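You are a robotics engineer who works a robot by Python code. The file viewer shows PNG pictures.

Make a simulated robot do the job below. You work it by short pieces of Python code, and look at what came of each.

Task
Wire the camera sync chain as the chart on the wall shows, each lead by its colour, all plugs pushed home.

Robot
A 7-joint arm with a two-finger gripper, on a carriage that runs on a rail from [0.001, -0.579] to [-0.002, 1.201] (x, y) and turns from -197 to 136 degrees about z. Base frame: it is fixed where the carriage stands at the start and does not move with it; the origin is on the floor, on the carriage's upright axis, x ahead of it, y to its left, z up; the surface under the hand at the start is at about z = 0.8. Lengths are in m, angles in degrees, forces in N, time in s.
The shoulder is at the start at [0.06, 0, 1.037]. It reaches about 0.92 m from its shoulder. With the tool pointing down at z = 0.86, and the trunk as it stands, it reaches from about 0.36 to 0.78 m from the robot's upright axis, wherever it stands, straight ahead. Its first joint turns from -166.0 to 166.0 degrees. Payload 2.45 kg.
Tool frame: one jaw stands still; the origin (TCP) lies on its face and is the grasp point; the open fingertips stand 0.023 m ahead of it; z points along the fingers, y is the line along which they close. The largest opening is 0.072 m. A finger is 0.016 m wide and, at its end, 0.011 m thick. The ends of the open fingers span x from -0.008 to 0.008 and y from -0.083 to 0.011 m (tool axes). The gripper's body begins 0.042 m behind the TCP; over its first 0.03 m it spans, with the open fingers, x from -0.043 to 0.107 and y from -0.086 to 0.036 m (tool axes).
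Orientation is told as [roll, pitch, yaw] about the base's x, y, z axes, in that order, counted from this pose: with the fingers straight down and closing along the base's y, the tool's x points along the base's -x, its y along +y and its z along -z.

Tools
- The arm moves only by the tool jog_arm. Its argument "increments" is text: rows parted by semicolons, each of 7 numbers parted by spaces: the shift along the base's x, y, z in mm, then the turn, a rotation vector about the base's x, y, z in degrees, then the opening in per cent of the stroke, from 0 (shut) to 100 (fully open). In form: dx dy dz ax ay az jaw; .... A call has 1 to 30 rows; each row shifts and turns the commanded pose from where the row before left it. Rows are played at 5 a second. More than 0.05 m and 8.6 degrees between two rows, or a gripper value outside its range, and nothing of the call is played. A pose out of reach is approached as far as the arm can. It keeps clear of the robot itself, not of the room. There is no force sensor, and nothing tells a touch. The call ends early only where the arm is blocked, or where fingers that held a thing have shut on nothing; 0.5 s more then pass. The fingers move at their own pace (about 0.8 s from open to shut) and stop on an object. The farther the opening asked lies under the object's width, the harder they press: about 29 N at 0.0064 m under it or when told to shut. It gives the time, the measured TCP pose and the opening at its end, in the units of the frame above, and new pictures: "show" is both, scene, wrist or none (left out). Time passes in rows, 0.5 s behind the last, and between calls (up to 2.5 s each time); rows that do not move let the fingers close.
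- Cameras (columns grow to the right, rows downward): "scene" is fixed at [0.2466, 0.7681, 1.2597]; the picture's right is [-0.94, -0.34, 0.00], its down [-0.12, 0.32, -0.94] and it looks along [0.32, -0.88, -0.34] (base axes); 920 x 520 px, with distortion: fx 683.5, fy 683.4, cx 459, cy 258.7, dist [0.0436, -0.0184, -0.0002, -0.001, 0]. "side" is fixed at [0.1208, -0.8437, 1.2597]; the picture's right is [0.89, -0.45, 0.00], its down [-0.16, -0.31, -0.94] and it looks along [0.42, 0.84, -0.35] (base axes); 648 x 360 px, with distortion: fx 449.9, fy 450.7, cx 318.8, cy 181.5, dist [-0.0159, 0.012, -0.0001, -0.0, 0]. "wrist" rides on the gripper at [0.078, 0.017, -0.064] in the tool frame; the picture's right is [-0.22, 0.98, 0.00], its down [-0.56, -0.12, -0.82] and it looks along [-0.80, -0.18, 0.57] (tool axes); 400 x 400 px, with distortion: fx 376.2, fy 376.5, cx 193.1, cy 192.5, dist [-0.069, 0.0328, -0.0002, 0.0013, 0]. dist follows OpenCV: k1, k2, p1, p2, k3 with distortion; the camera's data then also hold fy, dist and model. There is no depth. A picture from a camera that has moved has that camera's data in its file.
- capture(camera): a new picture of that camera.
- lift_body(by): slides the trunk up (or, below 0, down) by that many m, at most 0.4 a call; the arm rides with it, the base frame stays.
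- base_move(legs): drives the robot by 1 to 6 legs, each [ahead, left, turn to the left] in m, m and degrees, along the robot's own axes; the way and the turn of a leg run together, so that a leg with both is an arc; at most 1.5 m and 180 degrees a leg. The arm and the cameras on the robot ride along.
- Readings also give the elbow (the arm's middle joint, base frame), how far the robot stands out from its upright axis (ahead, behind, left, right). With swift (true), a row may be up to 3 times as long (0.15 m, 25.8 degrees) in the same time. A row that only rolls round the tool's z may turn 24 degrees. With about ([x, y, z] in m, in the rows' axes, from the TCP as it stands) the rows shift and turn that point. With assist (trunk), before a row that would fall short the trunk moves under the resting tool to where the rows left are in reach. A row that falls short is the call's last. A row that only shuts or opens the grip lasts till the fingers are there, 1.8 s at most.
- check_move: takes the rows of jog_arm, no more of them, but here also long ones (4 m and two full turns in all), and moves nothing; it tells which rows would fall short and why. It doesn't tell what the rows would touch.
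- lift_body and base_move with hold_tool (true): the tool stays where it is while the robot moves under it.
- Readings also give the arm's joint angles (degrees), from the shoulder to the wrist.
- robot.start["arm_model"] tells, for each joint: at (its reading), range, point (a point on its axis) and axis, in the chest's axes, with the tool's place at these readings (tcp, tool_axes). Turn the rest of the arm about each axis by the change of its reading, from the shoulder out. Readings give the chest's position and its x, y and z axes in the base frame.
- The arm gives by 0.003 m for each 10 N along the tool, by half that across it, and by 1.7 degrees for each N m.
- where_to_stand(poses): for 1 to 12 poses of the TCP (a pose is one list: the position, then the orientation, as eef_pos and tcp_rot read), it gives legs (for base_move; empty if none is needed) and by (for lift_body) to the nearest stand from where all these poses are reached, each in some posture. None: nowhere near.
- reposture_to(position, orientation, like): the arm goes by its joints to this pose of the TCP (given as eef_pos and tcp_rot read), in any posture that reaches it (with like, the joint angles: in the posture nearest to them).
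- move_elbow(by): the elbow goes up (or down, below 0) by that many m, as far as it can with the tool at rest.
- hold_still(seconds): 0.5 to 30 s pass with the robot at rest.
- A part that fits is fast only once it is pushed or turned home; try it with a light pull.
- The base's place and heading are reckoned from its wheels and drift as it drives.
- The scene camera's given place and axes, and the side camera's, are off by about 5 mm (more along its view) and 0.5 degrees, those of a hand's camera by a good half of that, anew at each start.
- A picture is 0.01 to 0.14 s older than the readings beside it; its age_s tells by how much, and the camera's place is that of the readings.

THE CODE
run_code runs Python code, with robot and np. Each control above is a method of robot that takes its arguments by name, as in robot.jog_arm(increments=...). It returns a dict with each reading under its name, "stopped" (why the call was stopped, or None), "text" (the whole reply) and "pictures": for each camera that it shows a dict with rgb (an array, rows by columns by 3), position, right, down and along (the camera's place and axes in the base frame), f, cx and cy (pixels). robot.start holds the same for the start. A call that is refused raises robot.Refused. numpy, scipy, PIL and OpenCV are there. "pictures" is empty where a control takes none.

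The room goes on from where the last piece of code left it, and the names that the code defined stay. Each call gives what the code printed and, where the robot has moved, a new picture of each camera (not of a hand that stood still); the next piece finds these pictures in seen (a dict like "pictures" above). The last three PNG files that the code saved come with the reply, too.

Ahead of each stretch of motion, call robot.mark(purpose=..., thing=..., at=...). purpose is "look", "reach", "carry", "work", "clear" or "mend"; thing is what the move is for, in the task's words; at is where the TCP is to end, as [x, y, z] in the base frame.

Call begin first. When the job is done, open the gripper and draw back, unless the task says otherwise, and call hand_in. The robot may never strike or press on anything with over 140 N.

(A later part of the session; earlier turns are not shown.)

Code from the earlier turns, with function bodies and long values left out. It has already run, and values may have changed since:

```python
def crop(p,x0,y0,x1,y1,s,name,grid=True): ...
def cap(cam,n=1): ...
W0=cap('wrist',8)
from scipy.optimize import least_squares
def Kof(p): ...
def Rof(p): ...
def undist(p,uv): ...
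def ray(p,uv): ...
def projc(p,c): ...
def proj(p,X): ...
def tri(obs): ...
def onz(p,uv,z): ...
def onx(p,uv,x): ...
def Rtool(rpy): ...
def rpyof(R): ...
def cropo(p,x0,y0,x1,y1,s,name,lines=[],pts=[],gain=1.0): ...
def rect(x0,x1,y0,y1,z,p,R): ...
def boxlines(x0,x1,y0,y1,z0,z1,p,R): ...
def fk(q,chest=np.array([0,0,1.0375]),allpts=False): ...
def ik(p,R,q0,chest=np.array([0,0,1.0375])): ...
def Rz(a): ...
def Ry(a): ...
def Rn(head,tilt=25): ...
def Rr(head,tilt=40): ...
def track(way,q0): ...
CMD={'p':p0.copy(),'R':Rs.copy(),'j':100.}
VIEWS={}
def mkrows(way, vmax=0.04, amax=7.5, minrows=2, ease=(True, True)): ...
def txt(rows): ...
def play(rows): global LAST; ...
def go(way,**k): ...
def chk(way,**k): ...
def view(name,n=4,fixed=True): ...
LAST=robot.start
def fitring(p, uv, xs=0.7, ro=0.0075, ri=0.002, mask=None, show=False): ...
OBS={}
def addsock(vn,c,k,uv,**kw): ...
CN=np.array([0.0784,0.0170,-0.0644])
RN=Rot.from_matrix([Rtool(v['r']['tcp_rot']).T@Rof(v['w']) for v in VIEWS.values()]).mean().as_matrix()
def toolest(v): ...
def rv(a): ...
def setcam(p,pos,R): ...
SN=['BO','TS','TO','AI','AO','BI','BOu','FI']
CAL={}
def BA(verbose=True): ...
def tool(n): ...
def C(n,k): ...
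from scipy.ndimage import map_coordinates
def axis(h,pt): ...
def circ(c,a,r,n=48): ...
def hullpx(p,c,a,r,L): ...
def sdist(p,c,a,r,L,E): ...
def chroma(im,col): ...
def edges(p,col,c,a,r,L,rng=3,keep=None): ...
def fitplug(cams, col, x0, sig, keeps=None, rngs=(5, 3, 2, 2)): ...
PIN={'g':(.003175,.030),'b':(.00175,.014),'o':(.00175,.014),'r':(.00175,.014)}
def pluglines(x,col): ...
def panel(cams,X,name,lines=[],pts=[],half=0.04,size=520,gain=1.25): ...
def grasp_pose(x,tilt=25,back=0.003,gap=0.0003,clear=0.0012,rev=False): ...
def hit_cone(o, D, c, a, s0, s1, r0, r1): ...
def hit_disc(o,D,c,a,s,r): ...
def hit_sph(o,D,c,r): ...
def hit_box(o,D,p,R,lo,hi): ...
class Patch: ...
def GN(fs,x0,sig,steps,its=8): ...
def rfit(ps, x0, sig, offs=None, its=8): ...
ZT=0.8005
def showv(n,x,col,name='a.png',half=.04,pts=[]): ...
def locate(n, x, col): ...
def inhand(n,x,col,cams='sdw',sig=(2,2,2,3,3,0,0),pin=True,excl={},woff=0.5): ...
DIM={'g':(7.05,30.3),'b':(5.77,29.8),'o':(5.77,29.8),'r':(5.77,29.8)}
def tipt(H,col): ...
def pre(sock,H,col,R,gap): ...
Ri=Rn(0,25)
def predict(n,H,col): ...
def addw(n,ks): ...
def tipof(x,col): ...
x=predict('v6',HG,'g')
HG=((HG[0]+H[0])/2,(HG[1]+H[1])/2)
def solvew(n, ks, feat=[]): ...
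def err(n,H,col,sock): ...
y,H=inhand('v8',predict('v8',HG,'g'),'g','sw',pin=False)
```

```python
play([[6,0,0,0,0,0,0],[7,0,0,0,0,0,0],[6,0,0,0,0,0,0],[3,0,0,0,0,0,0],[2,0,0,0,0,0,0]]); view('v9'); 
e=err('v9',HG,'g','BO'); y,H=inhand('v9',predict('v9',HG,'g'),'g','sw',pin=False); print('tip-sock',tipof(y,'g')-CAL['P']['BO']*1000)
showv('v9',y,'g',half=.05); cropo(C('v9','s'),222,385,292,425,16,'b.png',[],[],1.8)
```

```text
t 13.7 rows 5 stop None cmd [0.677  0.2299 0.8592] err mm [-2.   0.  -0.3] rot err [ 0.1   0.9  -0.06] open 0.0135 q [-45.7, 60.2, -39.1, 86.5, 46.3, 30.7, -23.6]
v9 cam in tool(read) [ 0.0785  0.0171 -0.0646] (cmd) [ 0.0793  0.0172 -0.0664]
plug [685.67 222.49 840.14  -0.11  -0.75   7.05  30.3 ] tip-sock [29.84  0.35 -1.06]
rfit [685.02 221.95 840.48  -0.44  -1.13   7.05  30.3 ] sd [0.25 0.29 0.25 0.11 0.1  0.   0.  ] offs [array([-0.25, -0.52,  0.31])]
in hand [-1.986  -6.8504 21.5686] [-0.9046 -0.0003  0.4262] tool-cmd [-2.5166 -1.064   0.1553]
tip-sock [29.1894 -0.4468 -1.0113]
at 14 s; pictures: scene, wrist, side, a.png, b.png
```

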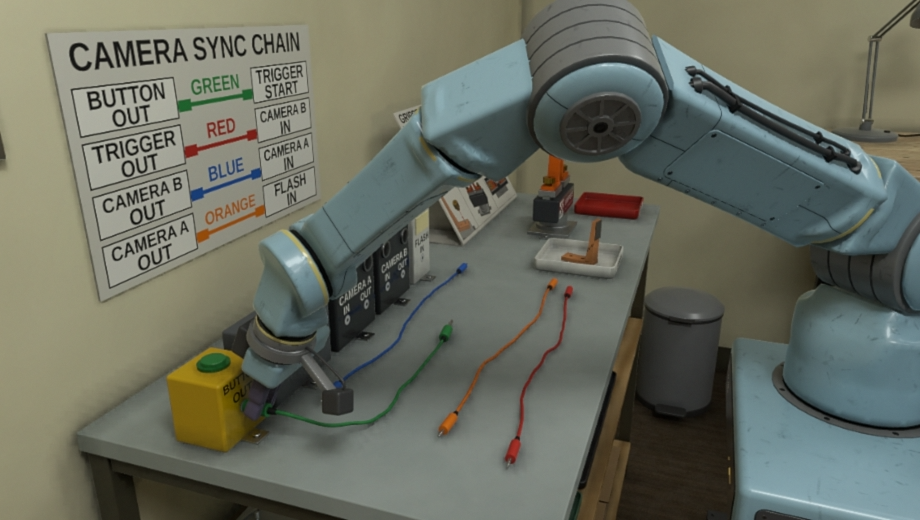

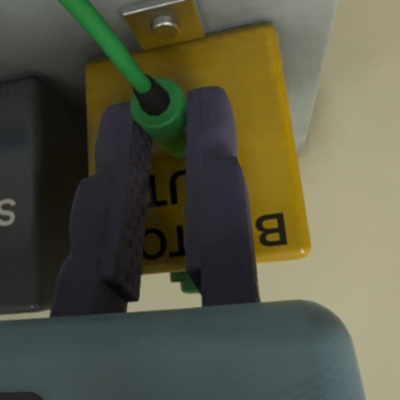

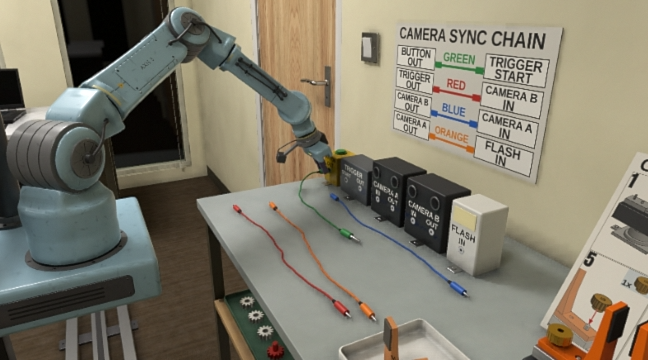

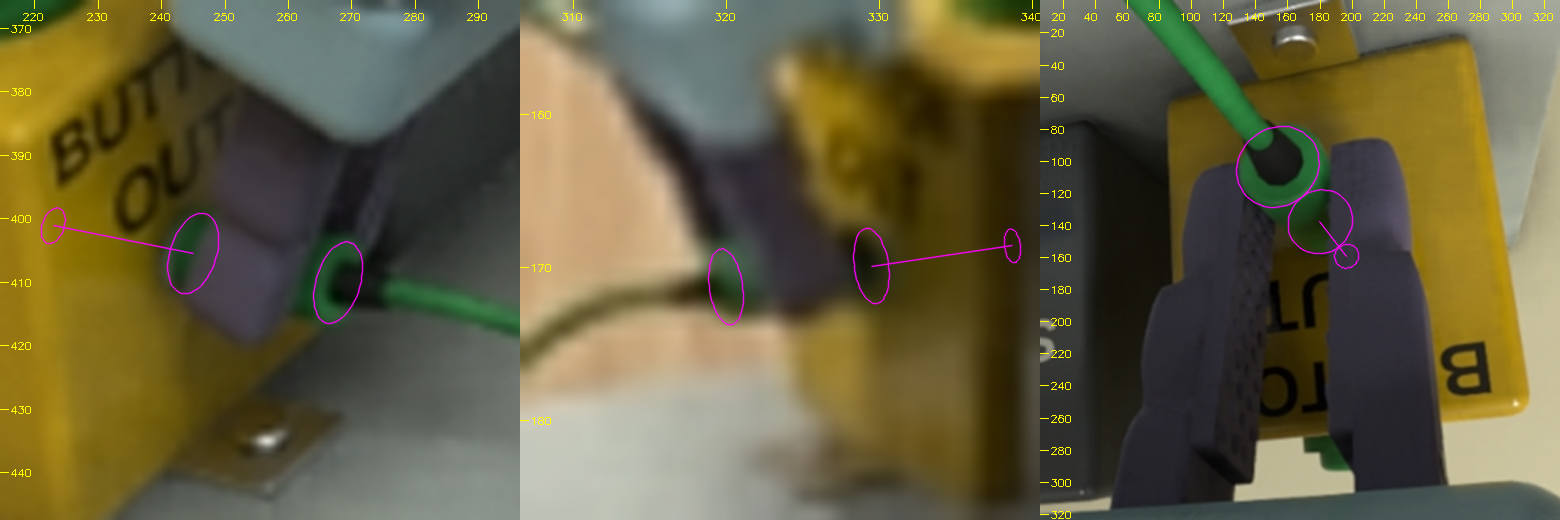

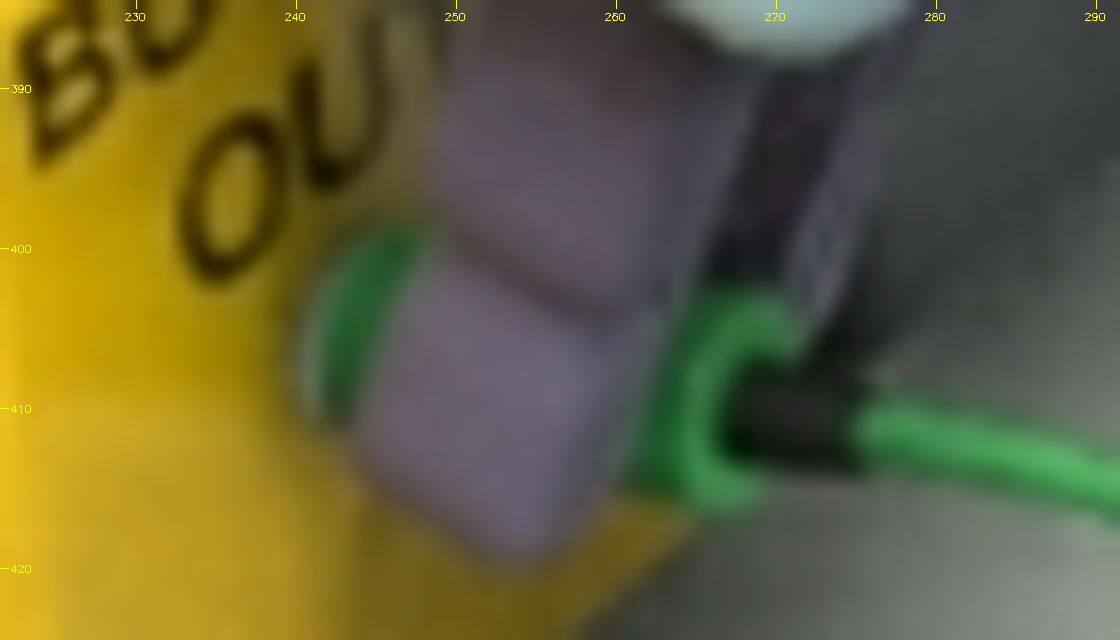

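```python
play([[1.5,0,0,0,0,0,0],[1.5,0,0,0,0,0,0]]); view('v10'); 
e=err('v10',HG,'g','BO'); y,H=inhand('v10',predict('v10',HG,'g'),'g','sw',pin=False); print('tip-sock',tipof(y,'g')-CAL['P']['BO']*1000)
cropo(C('v10','s'),222,385,292,425,16,'b.png',[],[],1.8)
```

```text
t 14.4 rows 2 stop None cmd [0.68   0.2299 0.8592] err mm [-4.1 -0.8 -0.2] rot err [ 0.1   0.8  -0.16] open 0.0135 q [-45.6, 60.5, -39.2, 86.0, 46.1, 30.9, -23.4]
v10 cam in tool(read) [ 0.0783  0.0186 -0.0653] (cmd) [ 0.0811  0.018  -0.0679]
plug [686.81 222.56 839.81  -0.16  -0.66   7.05  30.3 ] tip-sock [30.99  0.39 -1.32]
rfit [686.49 221.9  840.33  -0.56  -1.25   7.05  30.3 ] sd [0.26 0.32 0.23 0.1  0.1  0.   0.  ] offs [array([-0.12, -0.56,  0.64])]
in hand [-2.1044 -6.9261 21.793 ] [-0.9031 -0.0015  0.4294] tool-cmd [-4.2624 -1.016   0.1387]
tip-sock [30.6636 -0.5885 -1.2566]
at 14 s; pictures: scene, wrist, side, b.png
```

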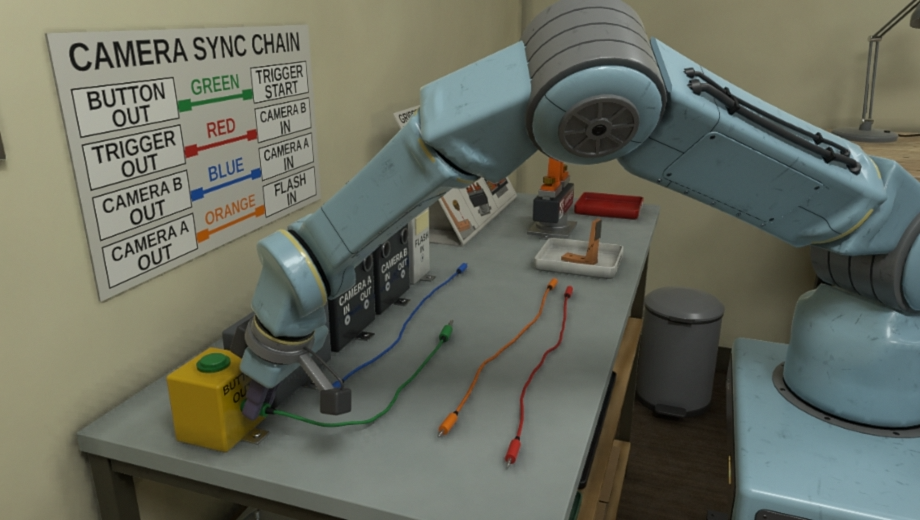

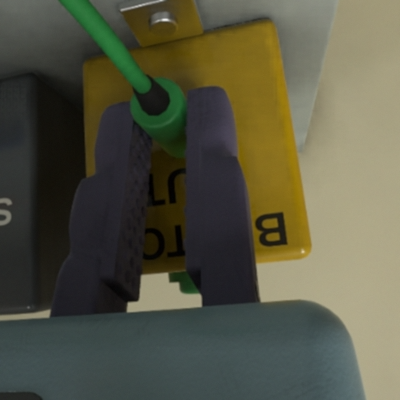

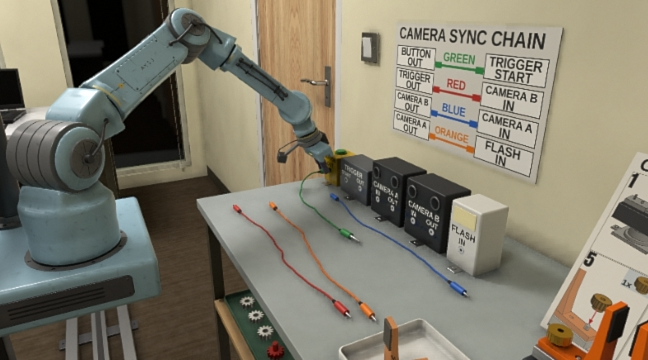

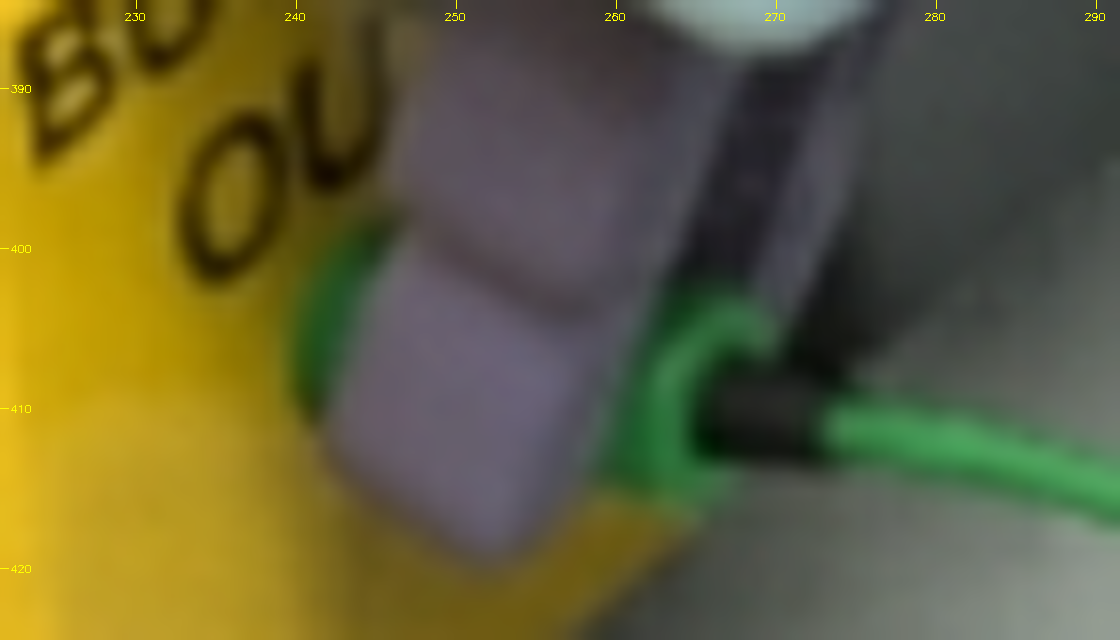

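```python
def shift(n1,n2,k,X,h=7):
    # movement along x (mm) of the patch round X between two pictures of a fixed camera
    p=C(n1,k); u=proj(p,X); g=(proj(p,X+[0.001,0,0])-u); A=VIEWS[n1][k]['rgbf']; B=VIEWS[n2][k]['rgbf']
    yy,xx=np.mgrid[-h:h+1,-h:h+1]
    sm=lambda I,d:np.stack([map_coordinates(I[...,c][int(u[1])-30:int(u[1])+30,int(u[0])-30:int(u[0])+30],[yy+30+u[1]%1+d[1],xx+30+u[0]%1+d[1]],order=3) for c in range(3)],-1)
    s=least_squares(lambda d:(sm(A,-d[:2]/2)*(1+d[2])-sm(B,d[:2]/2)).ravel(),[0.01,0.01,0],loss='soft_l1',f_scale=4)
    return round(float(s.x[:2]@g/(g@g)),2),s.x[:2].round(2)
Xr=CAL['P']['BO']-[0.036,0,0]
print(shift('v9','v10','s',Xr),shift('v9','v10','d',Xr,4))
play([[2,0,0,0,0,0,0]]); view('v11')
print(shift('v10','v11','s',Xr),shift('v10','v11','d',Xr,4))
e=err('v11',HG,'g','BO'); y,H=inhand('v11',predict('v11',HG,'g'),'g','sw',pin=False); print('tip-sock',tipof(y,'g')-CAL['P']['BO']*1000)
```

```text
(0.11, array([ 0.01, -0.45])) (0.02, array([0.01, 0.02]))
t 14.8 rows 1 stop None cmd [0.682  0.2299 0.8592] err mm [-6.1 -0.8 -0.1] rot err [ 0.1   0.9  -0.16] open 0.0135 q [-45.5, 60.6, -39.2, 85.8, 46.0, 31.2, -23.3]
v11 cam in tool(read) [ 0.0772  0.0175 -0.0657] (cmd) [ 0.0817  0.0169 -0.0694]
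(-0.01, array([0.01, 0.  ])) (0.03, array([ 0.01, -0.  ]))
plug [687.04 222.14 839.98  -0.21  -0.75   7.05  30.3 ] tip-sock [31.22 -0.08 -1.21]
rfit [686.84 221.45 840.02  -0.79  -1.39   7.05  30.3 ] sd [0.25 0.29 0.23 0.1  0.1  0.   0.  ] offs [array([-0.15, -0.47,  0.31])]
in hand [-2.182  -7.0486 21.9922] [-0.9026 -0.0046  0.4304] tool-cmd [-6.0321 -1.3575  0.0043]
tip-sock [31.0063 -1.2211 -1.6785]
at 15 s; pictures: scene, wrist, side
```

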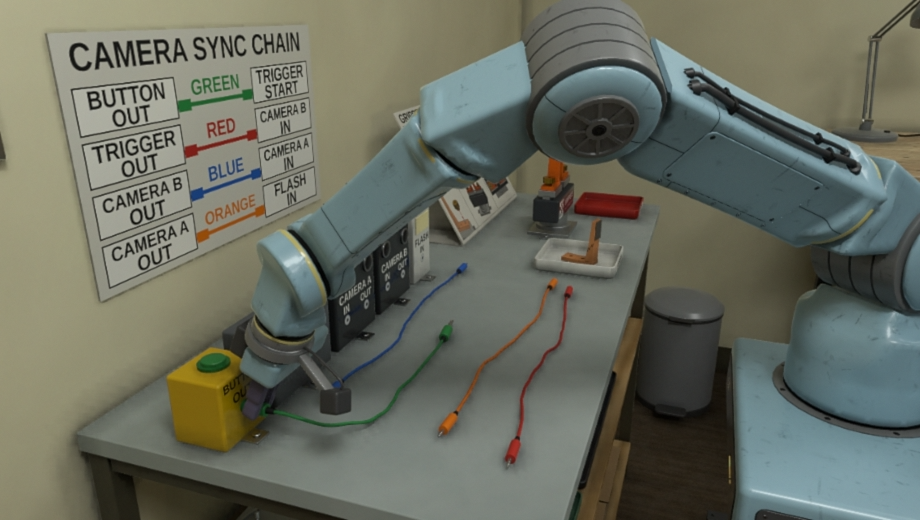

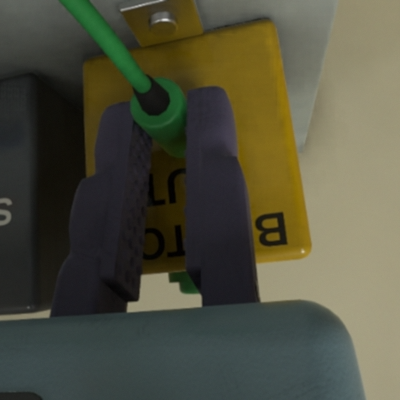

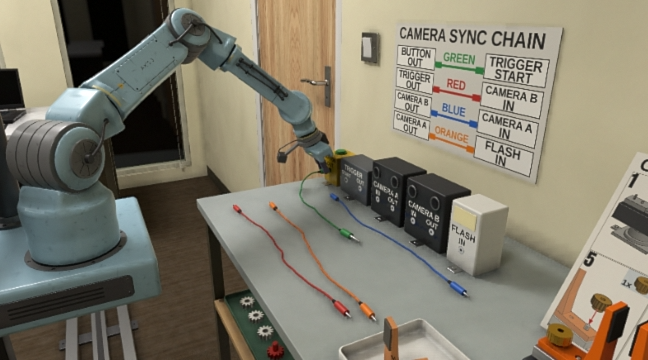

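```python
def shift(n1,n2,k,X,h=7):
    p=C(n1,k); u=proj(p,X); g=(proj(p,X+[0.001,0,0])-u); A=VIEWS[n1][k]['rgbf']; B=VIEWS[n2][k]['rgbf']
    yy,xx=np.mgrid[-h:h+1,-h:h+1]
    sm=lambda I,d:np.stack([map_coordinates(I[...,c][int(u[1])-30:int(u[1])+30,int(u[0])-30:int(u[0])+30].astype(float),[yy+30+u[1]%1+d[1],xx+30+u[0]%1+d[0]],order=3) for c in range(3)],-1)
    s=least_squares(lambda d:(sm(A,-d[:2]/2)*(1+d[2])-sm(B,d[:2]/2)).ravel(),[0.01,0.01,0],loss='soft_l1',f_scale=4)
    return round(float(s.x[:2]@g/(g@g)),2),s.x[:2].round(2)
for a,b in[('v9','v10'),('v10','v11')]: print(shift(a,b,'s',Xr),shift(a,b,'d',Xr,4))
```

```text
(2.19, array([-1.72, -0.22])) (1.9, array([ 0.6, -0.1]))
(0.01, array([-0.01, -0.02])) (-0.01, array([-0., -0.]))
at 15 s; pictures: none, as the robot has not moved
```

```python
robot.mark(purpose='work',thing='light pull on green plug in BUTTON OUT',at=(CMD['p']-[0.007,0,0]).tolist())
play([[-4,0,0,0,0,0,0],[-3,0,0,0,0,0,0]]); view('v12')
print(shift('v11','v12','s',Xr),shift('v11','v12','d',Xr,4))
```

```text
t 15.5 rows 2 stop None cmd [0.675  0.2299 0.8592] err mm [ 0.7 -1.1 -0.5] rot err [0.27 0.3  0.23] open 0.0135 q [-45.3, 60.0, -38.4, 86.7, 46.8, 29.5, -24.1]
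v12 cam in tool(read) [ 0.0777  0.0179 -0.0644] (cmd) [ 0.077   0.0163 -0.0641]
(-0.16, array([0.1 , 0.12])) (0.07, array([0.05, 0.16]))
at 16 s; pictures: scene, wrist, side
```

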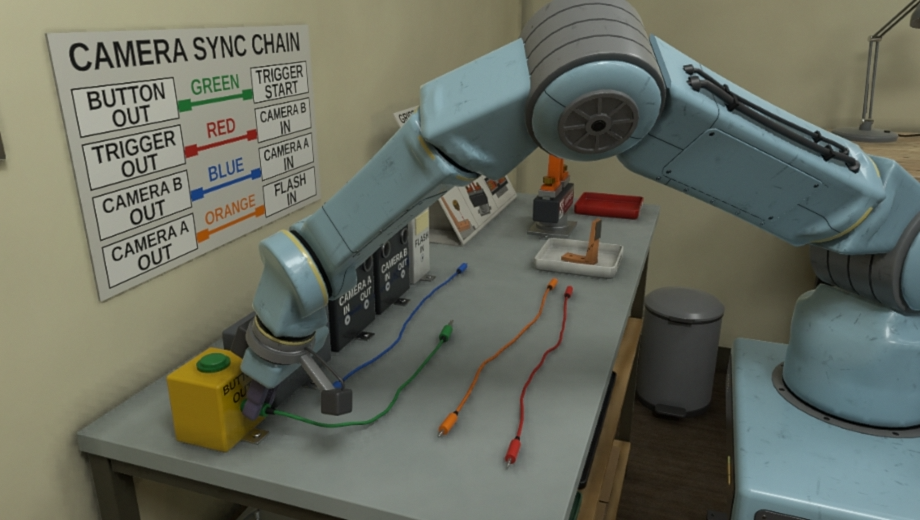

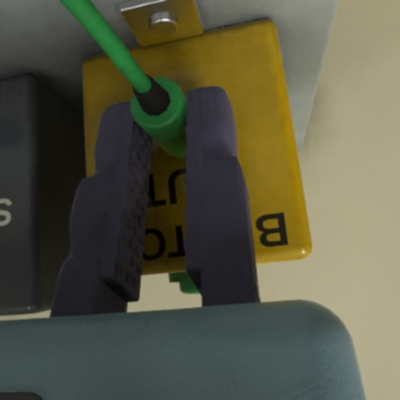

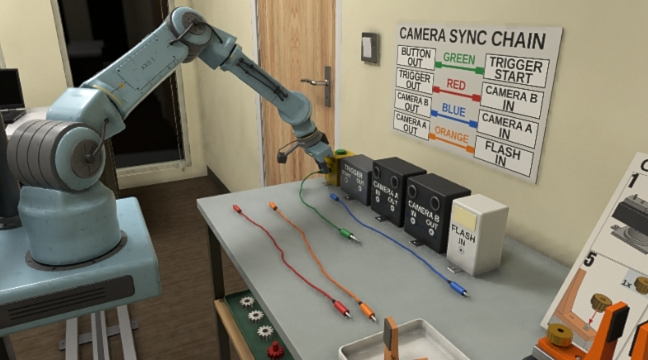

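```python
def findplug(n,col,uvs,head,extra=[]):
    cams=[C(n,k) for k in uvs]; z=ZT+DIM[col][0]/1000
    X=np.mean([onz(p,uv,z) for p,uv in zip(cams,uvs.values())],0)
    x=np.r_[X*1000,head,0,DIM[col]]
    for it in range(2):
        ps=[Patch(p,x,col,lum=.15,margin=5 if it==0 else None) for p in cams]
        x,_=rfit(ps,x,[10,10,0.3,15,0,0,0],its=6)
    return x
gR=findplug('v12','g',{'s':(445,333),'d':(346,233)},-85)
showv('v12',gR,'g',half=.06)
```

```text
rfit [576.41 -85.69 807.67 -82.35   0.     7.05  30.3 ] sd [0.13 0.21 0.11 0.44 0.   0.   0.  ] offs []
rfit [576.4  -85.76 807.72 -82.19   0.     7.05  30.3 ] sd [0.13 0.2  0.12 0.44 0.   0.   0.  ] offs []
at 16 s; pictures: a.png
```

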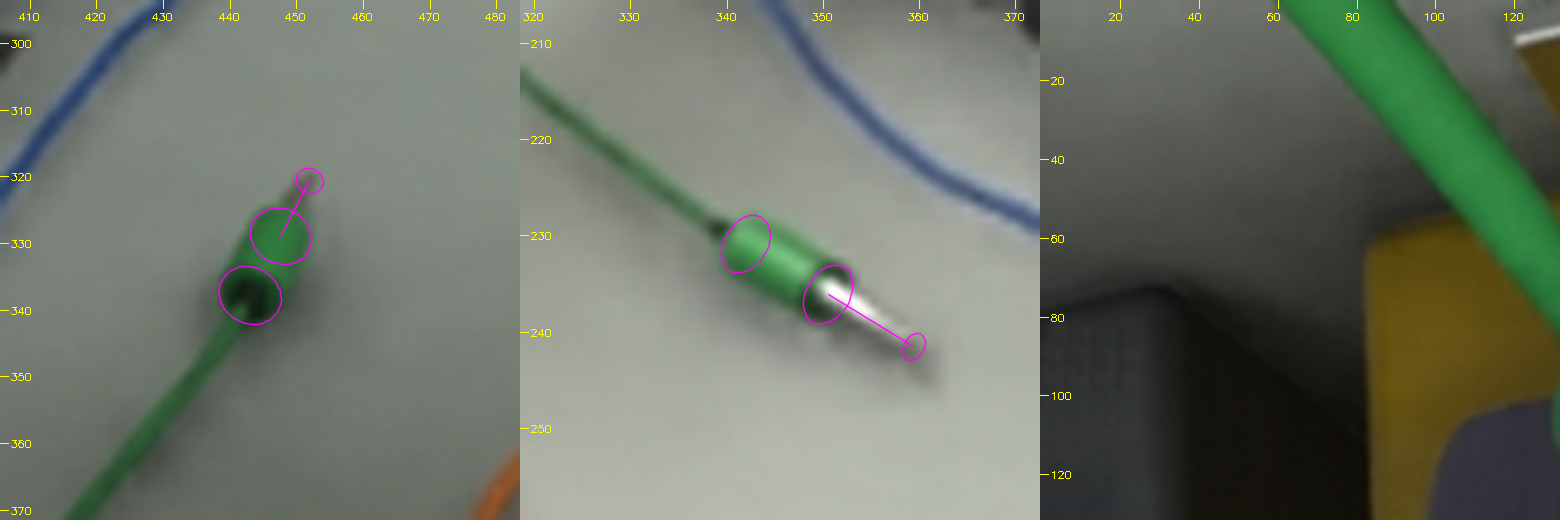

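```python
import itertools
def boxpts(x,y,z,n=5): return np.array(list(itertools.product(np.linspace(*x,n),np.linspace(*y,n),np.linspace(*z,n))))
def cylpts(r,z0,z1): return np.array([(r*np.cos(t),r*np.sin(t),z) for t in np.linspace(0,6.28,20) for z in np.linspace(z0,z1,5)])
def handpts(op):
    return {'fix':boxpts((-.008,.008),(0,.012),(-.042,.023)),'mov':boxpts((-.008,.008),(-op-.012,-op),(-.042,.023)),'body':boxpts((-.024,.024),(-.082,.034),(-.076,-.042)),
     'block':boxpts((-.043,-.02),(-.03,.02),(-.087,-.048)),'flange':cylpts(.037,-.12,-.075),'wrist':cylpts(.05,-.22,-.12),'cam':CN+boxpts((-.014,.014),(-.012,.012),(-.026,0))@RN.T}
BOXES=[(.184,.259,.897),(.03,.164,.896),(-.11,.015,.932),(-.245,-.12,.932),(-.335,-.26,.932)]
def clear(way,**k):
    rows,poses=mkrows(way,**k); out={}
    for (p,R),r in zip(poses,rows):
        for nm,Q in handpts(max(r[6]*0.00072,.012)).items():
            Wd=p+Q@R.T; db=min(np.linalg.norm(np.maximum(np.maximum([.701,b[0],.8]-Wd,Wd-[.78,b[1],b[2]]),0),axis=1).min() for b in BOXES)
            o=out.setdefault(nm,[9,9]); o[0]=min(o[0],db); o[1]=min(o[1],Wd[:,2].min()-ZT)
    print('clearance box,table mm',{k:(round(v[0]*1000),round(v[1]*1000,1).item()) for k,v in out.items()})
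def release_way(j=38,up=0.03):
    p,R=CMD['p'],CMD['R']
    return [(p+R[:,1]*0.002+[-0.001,0,0.003],R,j,0.005),(p+R[:,1]*0.003+[-up*0.55,0,up],R,j,0.025)]
def approach_way(x,j=38,**k):
    pg,Rg=grasp_pose(x,**k); a=axis(x[3],0)
    return [(pg-a*0.012+Rg[:,1]*0.005+[0,0,0.028],Rg,j),(pg+Rg[:,1]*0.004+[0,0,0.003],Rg,j,0.018)]
robot.mark(purpose='clear',thing='green plug in BUTTON OUT',at=(CMD['p']+[-0.016,0.003,0.03]).tolist())
play([[0,0,0,0,0,0,38]])
w1=release_way(); w2=[([.615,.08,.90],Rn(-38),38)]; w3=approach_way(gR)
clear(w1+w2+w3); chk(w1+w2+w3)
go(w1,ease=(True,False))
robot.mark(purpose='reach',thing='green lead, other plug',at=grasp_pose(gR)[0].tolist())
go(w2,ease=(False,False)); view('v13')
go(w3,ease=(False,True)); view('v14')
tp=locate('v14',gR,'g'); print('to go',(grasp_pose(gR)[0]-tp)*1000)
showv('v14',gR,'g'); crop(VIEWS['v13']['w'],0,0,400,400,2,'b.png'); cropo(C('v14','s'),222,385,292,425,16,'c.png',[],[],1.4)
```

```text
t 16.3 rows 1 stop None cmd [0.675  0.2299 0.8592] err mm [ 0.  -0.3  0.9] rot err [-0.27  0.2   0.17] open 0.0278 q [-45.7, 60.0, -38.8, 86.8, 46.6, 29.4, -23.9]
clearance box,table mm {'fix': (9, 4.2), 'mov': (9, 4.2), 'body': (25, 56.3), 'block': (25, 80.4), 'flange': (52, 80.8), 'wrist': (72, 116.1), 'cam': (95, 40.6)}
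17 every row is in reach
t 17.6 rows 4 stop None cmd [0.6585 0.2329 0.8892] err mm [ 2.6 -3.6 -0.3] rot err [-0.27  0.2   0.17] open 0.0278 q [-48.0, 56.2, -40.4, 90.3, 44.7, 30.2, -23.2]
t 19.2 rows 6 stop None cmd [0.615 0.08  0.9  ] err mm [1.2 2.3 0.3] rot err [-0.07  0.06 -0.04] open 0.0278 q [-51.3, 58.2, -57.9, 104.2, 48.7, 35.4, -3.0]
v13 cam in tool(read) [ 0.0771  0.0164 -0.0649] (cmd) [ 0.0774  0.0191 -0.0653]
t 21.4 rows 9 stop None cmd [ 0.5861 -0.0728  0.8289] err mm [ 1.9 -0.3  0.3] rot err [ 0.12 -0.17  0.28] open 0.0278 q [-39.8, 73.7, -65.1, 103.0, 50.0, 47.7, 22.9]
v14 cam in tool(read) [ 0.0772  0.0174 -0.064 ] (cmd) [ 0.0765  0.0187 -0.0642]
rfit [576.72 -86.48 807.48 -82.19   0.     7.05  30.3 ] sd [0.03 0.11 0.06 0.   0.   0.   0.  ] offs []
tool [ 0.588  -0.0732  0.8297] minus cmd [ 1.9022 -0.3152  0.7528]
to go [-5.8651 -0.2282 -3.7528]
at 21 s; pictures: scene, wrist, side, a.png, b.png, c.png
```

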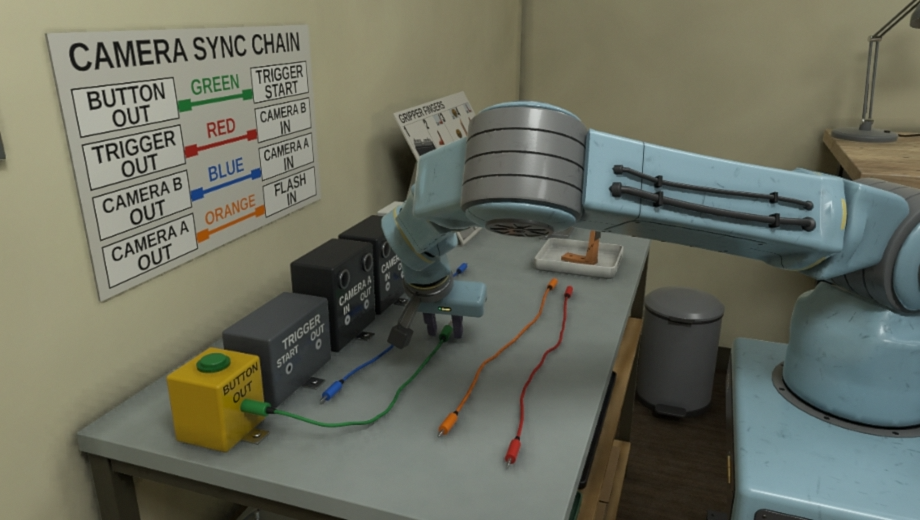

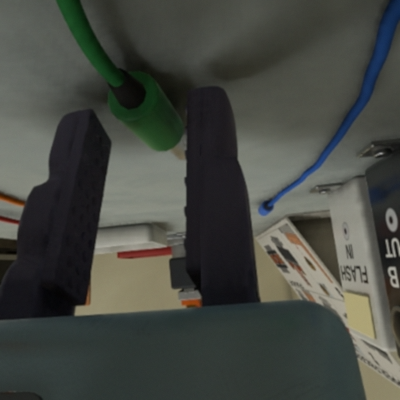

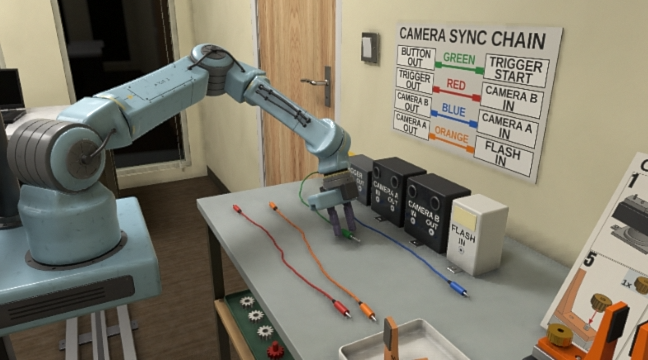

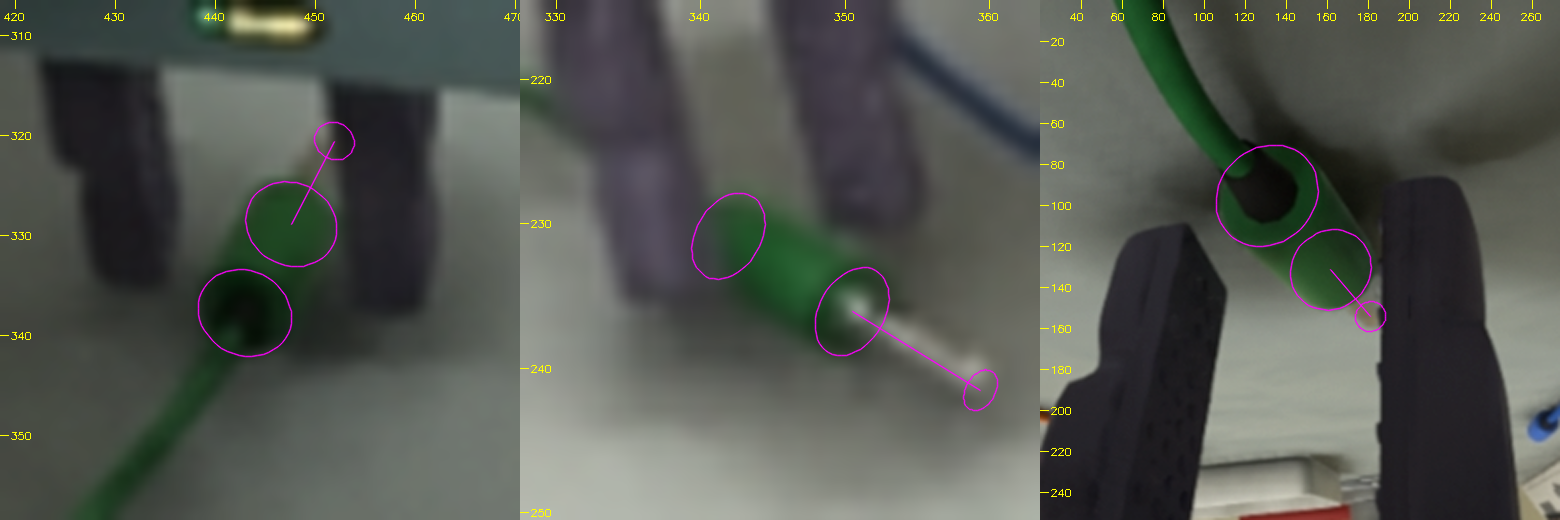

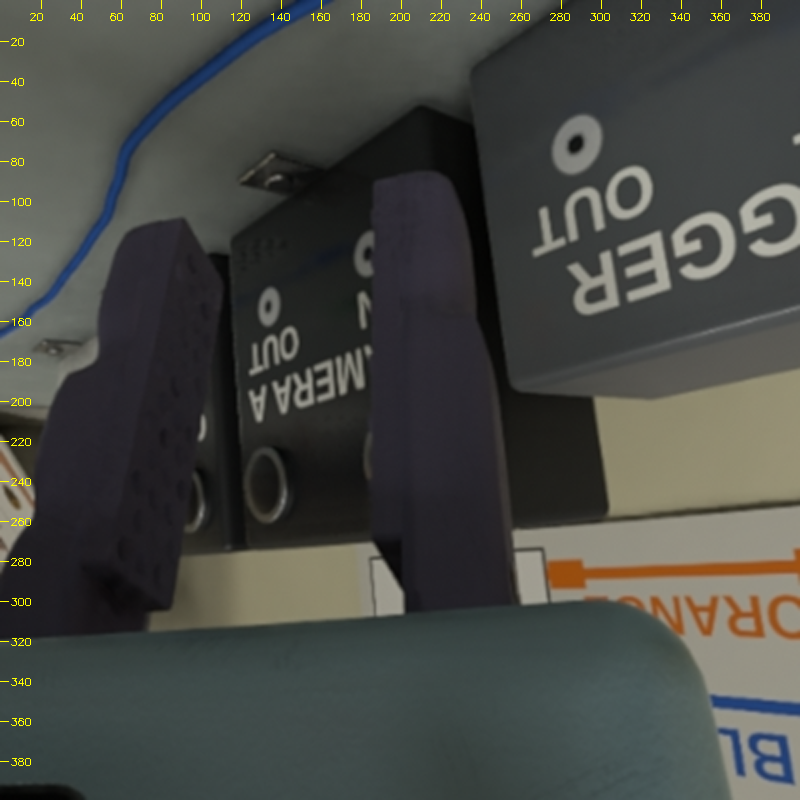

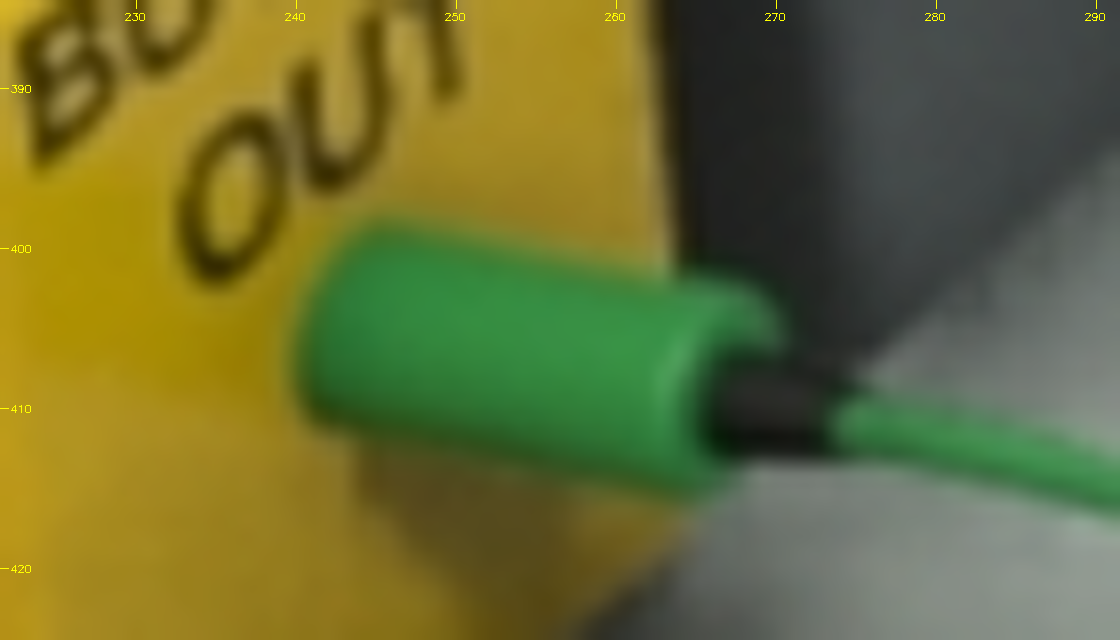

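```python
addw('v13',['TO','AO'])
play([[-3,-0.1,-2.2,0,0,0,34],[-2.6,-0.1,-1.1,0,0,0,26],[0,0,0,0,0,0,0]]); view('v15')
y,HG=inhand('v15',gR,'g','sdw')
showv('v15',y,'g'); print(LAST['elbow'])
```

```text
v13 TO [287.9  74.1] [287.69  71.8 ] [7.12 2.37 0.86] 4.4
v13 AO [133.8 154.4] [133.94 153.04] [7.37 2.39 0.75] 4.0
cost 12.131967856114542 wrist [-3.52  0.55  2.93 -0.24  0.13  0.18] [0.33 0.37 0.38 0.06 0.07 0.09] scene [-1.46  3.96  2.26  0.12  0.06 -0.08] side [ 1.47  0.44 -0.69 -0.2   0.09 -0.19] line [ 1.71 -3.79 -1.89] [0.36 0.41 1.65]
{'BO': [0.7012, 0.222, 0.8402], 'TS': [0.7015, 0.1321, 0.8402], 'TO': [0.7016, 0.0622, 0.8402], 'AI': [0.7018, -0.0175, 0.8402], 'AO': [0.7019, -0.0775, 0.8402], 'BI': [0.7021, -0.1524, 0.8402], 'BOu': [0.7022, -0.2124, 0.8402], 'FI': [0.7021, -0.2972, 0.8401]}
t 22.9 rows 3 stop None cmd [ 0.5805 -0.073   0.8256] err mm [ 1.2 -0.5  1.4] rot err [ 0.14 -0.26  0.12] open 0.0131 q [-40.0, 73.5, -64.5, 104.3, 51.1, 46.5, 22.2]
v15 cam in tool(read) [ 0.0786  0.0183 -0.0647] (cmd) [ 0.0773  0.0191 -0.0659]
rfit [577.32 -86.02 807.76 -82.98  -0.66   7.05  30.3 ] sd [0.29 0.4  0.29 0.18 0.16 0.   0.  ] offs [array([ 0.23, -0.17, -0.06])]
in hand [-2.3429 -6.9225 21.9944] [-0.9018 -0.0168  0.4317] tool-cmd [ 2.0346 -0.7546  1.1178]
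[0.3841, 0.227, 1.1372]
at 23 s; pictures: scene, wrist, side, a.png
```

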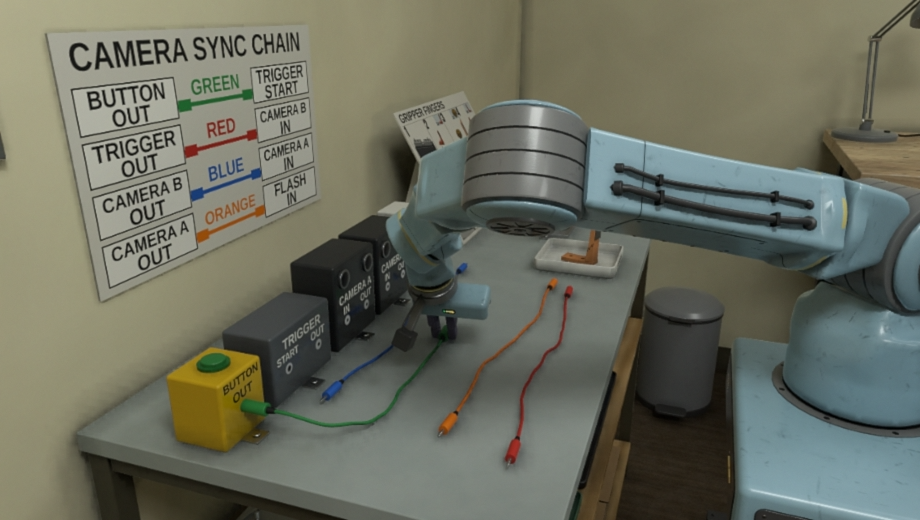

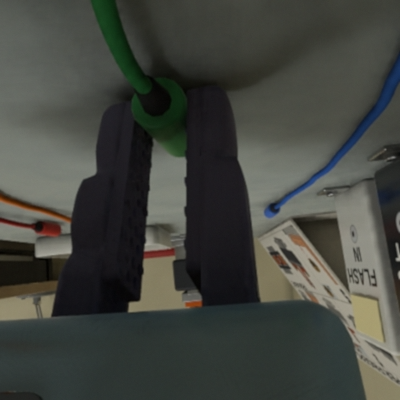

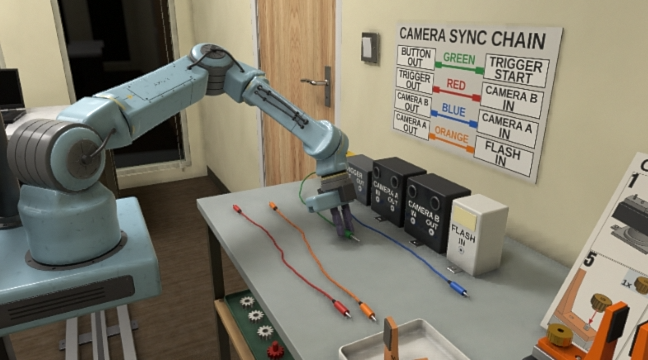

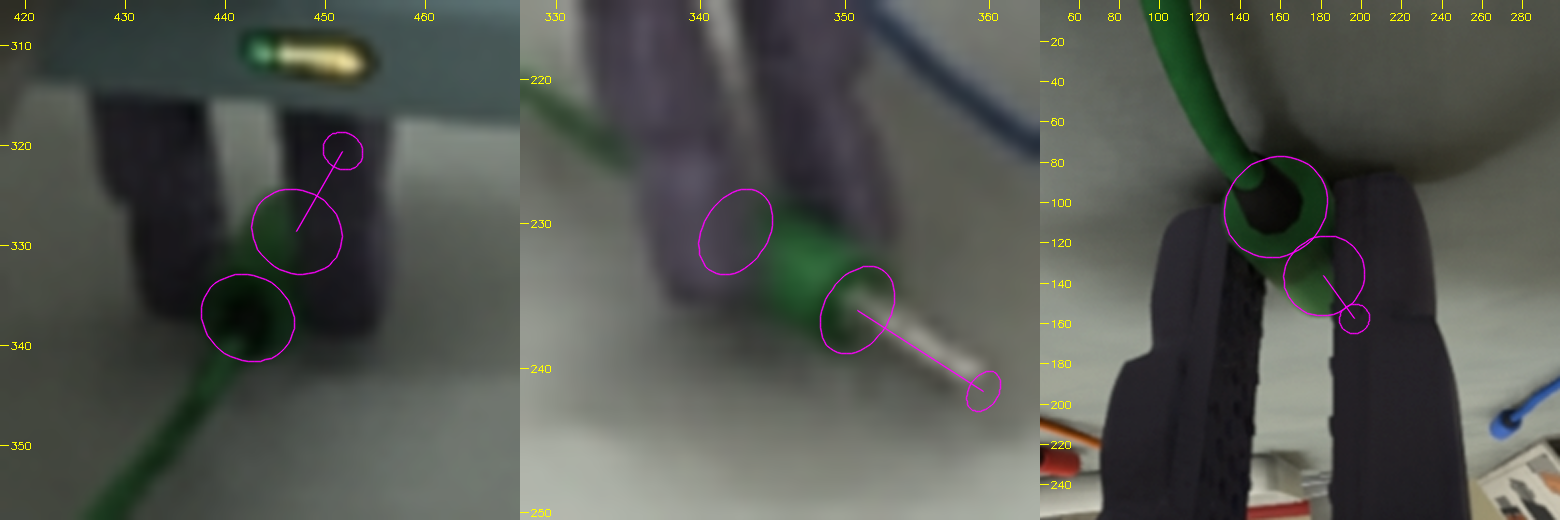

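```python
def flat(H):
    a=H[1].copy(); a[1]=0; return (H[0],a/np.linalg.norm(a))
HG=flat(HG); ZT=0.8003
pp=pre('TS',HG,'g',Ri,0.006)+[0,0.0008,0]; print(pp)
way=[(CMD['p']+[0.003,0.008,0.022],Rn(-78),0,0.02),([.618,.03,.872],Rn(-35),0),(pp+[-0.014,-0.004,0.002],Rn(-1),0),(pp+[-0.008,0,0],Ri,0,0.008),(pp,Ri,0,0.008)]
clear(way); chk(way)
robot.mark(purpose='carry',thing='green lead plug to TRIGGER START',at=pp.tolist())
go(way); view('v16'); addw('v16',['TO']); e=err('v16',HG,'g','TS')
y,H=inhand('v16',predict('v16',HG,'g'),'g','sw'); print('tip-sock',tipof(y,'g')-CAL['P']['TS']*1000)
showv('v16',y,'g',half=.06,pts=[CAL['P'][k] for k in SN[1:3]])
```

```text
[0.6389 0.1398 0.8596]
clearance box,table mm {'fix': (45, 7.0), 'mov': (45, 7.0), 'body': (59, 59.2), 'block': (50, 83.2), 'flange': (77, 83.6), 'wrist': (79, 118.9), 'cam': (102, 43.4)}
16 every row is in reach
t 26.4 rows 16 stop None cmd [0.6389 0.1398 0.8596] err mm [ 0.9 -1.9  0.6] rot err [ 0.18  0.3  -0.12] open 0.0131 q [-33.3, 50.7, -26.6, 101.8, 58.9, 15.9, -43.4]
v16 cam in tool(read) [ 0.0771  0.018  -0.0639] (cmd) [ 0.0757  0.0162 -0.0645]
v16 TO [ 55.7 181.9] [ 55.67 182.73] [7.11 2.41 0.92] 3.3
cost 12.49861359618765 wrist [-3.51  0.53  2.94 -0.24  0.12  0.18] [0.32 0.36 0.38 0.06 0.07 0.09] scene [-1.46  3.87  2.23  0.12  0.05 -0.08] side [ 1.56  0.57 -0.76 -0.2   0.08 -0.19] line [ 1.7  -3.69 -1.89] [0.36 0.39 1.64]
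{'BO': [0.7011, 0.222, 0.8403], 'TS': [0.7015, 0.1321, 0.8403], 'TO': [0.7016, 0.0622, 0.8403], 'AI': [0.7017, -0.0175, 0.8404], 'AO': [0.7019, -0.0775, 0.8403], 'BI': [0.7021, -0.1523, 0.8403], 'BOu': [0.7022, -0.2124, 0.8403], 'FI': [0.7021, -0.2971, 0.8402]}
plug [652.16 131.12 840.76  -0.13  -0.92   7.05  30.3 ] tip-sock [-4.18 -1.08 -0.27]
rfit [652.34 130.89 840.36  -0.73  -0.42   7.05  30.3 ] sd [0.24 0.33 0.25 0.12 0.1  0.   0.  ] offs [array([-0.49, -0.16, -0.13])]
in hand [-2.8319 -6.99   22.5197] [-0.9057 -0.0104  0.4238] tool-cmd [ 1.4535 -1.9965  0.0585]
tip-sock [-4.003  -1.7852 -0.2705]
at 26 s; pictures: scene, wrist, side, a.png
```

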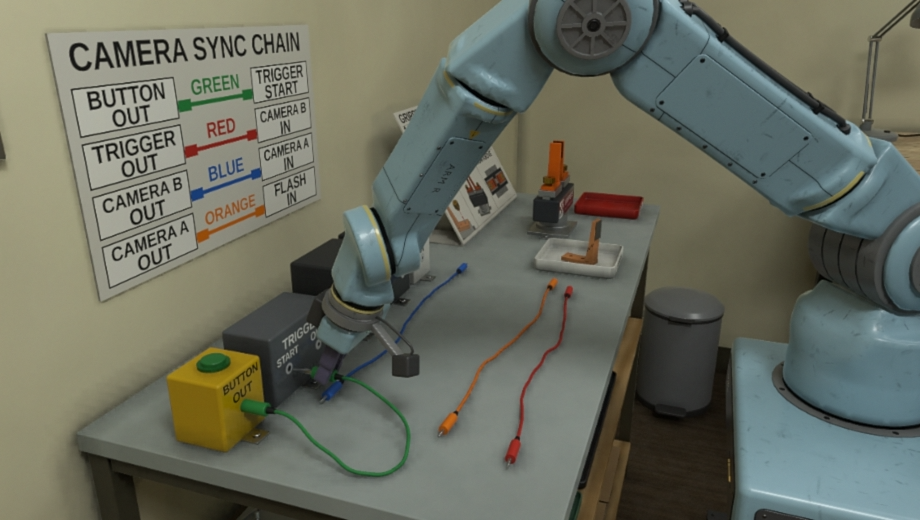

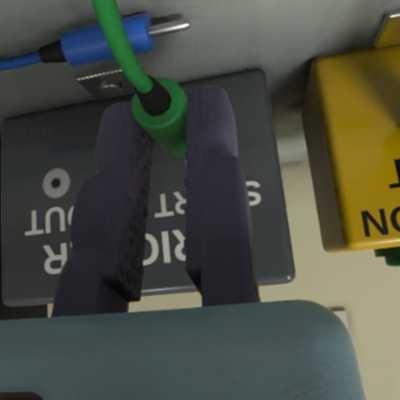

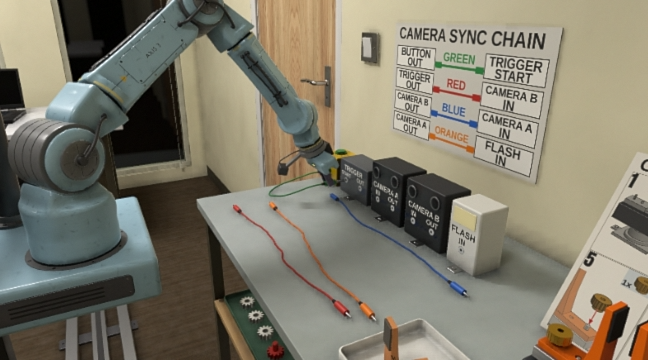

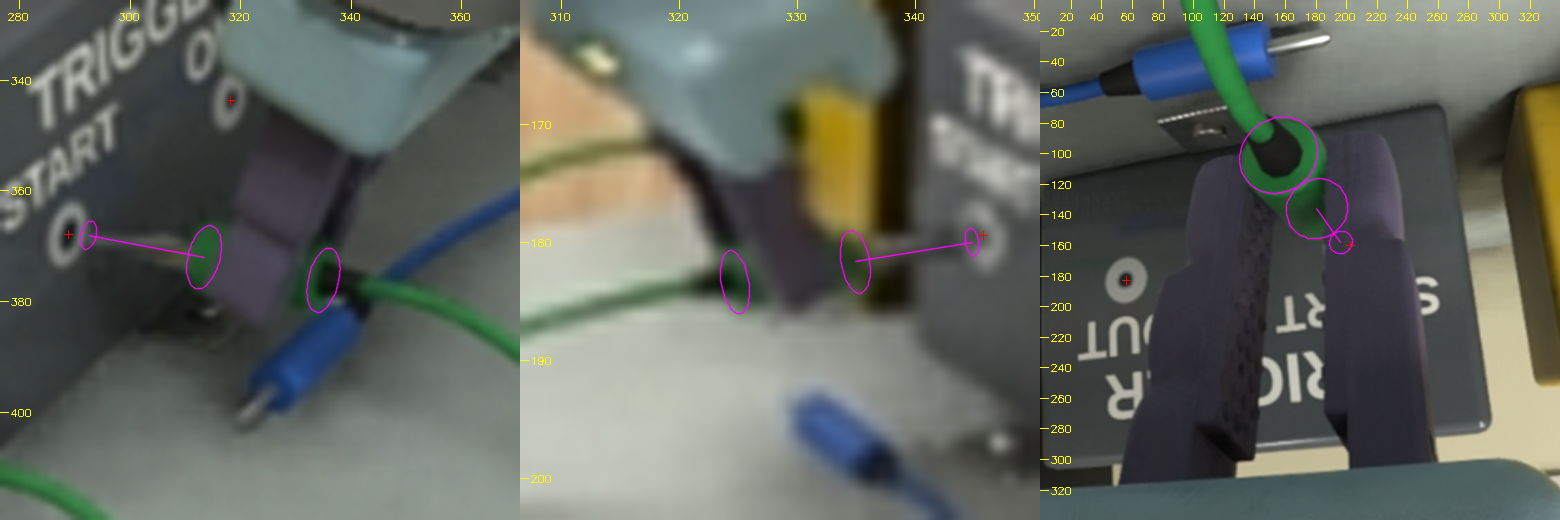

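```python
HG=flat(((HG[0]+H[0])/2,(HG[1]+H[1])/2))
robot.mark(purpose='work',thing='green lead plug into TRIGGER START',at=(CMD['p']+[0.036,0.001,0]).tolist())
play([[3,1.1,0.4,0,-0.3,0.2,0],[4,0,0,0,0,0,0],[5,0,0,0,0,0,0]]); view('v17'); solvew('v17',['TO']); e=err('v17',HG,'g','TS')
y,H=inhand('v17',predict('v17',HG,'g'),'g','sw',pin=False); print('tip-sock',tipof(y,'g')-CAL['P']['TS']*1000)
```

```text
t 27.4 rows 3 stop None cmd [0.6509 0.1409 0.86  ] err mm [ 1.4 -1.  -0.5] rot err [-0.18  0.1   0.01] open 0.0131 q [-33.5, 51.9, -27.6, 99.6, 57.8, 17.0, -42.7]
v17 cam in tool(read) [ 0.0792  0.0156 -0.0648] (cmd) [ 0.0781  0.0146 -0.0639]
v17 TO [ 38.5 176.7] [ 38.84 177.16] [7.08 2.42 0.93] 3.1
corr [-0.12 -0.1  -0.18  0.    0.   -0.  ] tool-cmd [ 1.16 -2.23 -0.74]
plug [663.93 131.79 840.23   0.27  -0.16   7.05  30.3 ] tip-sock [ 7.59 -0.1  -0.2 ]
rfit [663.83 131.67 840.09  -0.24   0.13   7.05  30.3 ] sd [0.24 0.34 0.24 0.11 0.11 0.   0.  ] offs [array([-0.47, -0.1 , -0.01])]
in hand [-2.8677 -6.965  22.5385] [-0.906  -0.009   0.4232] tool-cmd [ 0.686  -2.3302 -0.7533]
tip-sock [ 7.4932 -0.6207 -0.1116]
at 27 s; pictures: scene, wrist, side
```

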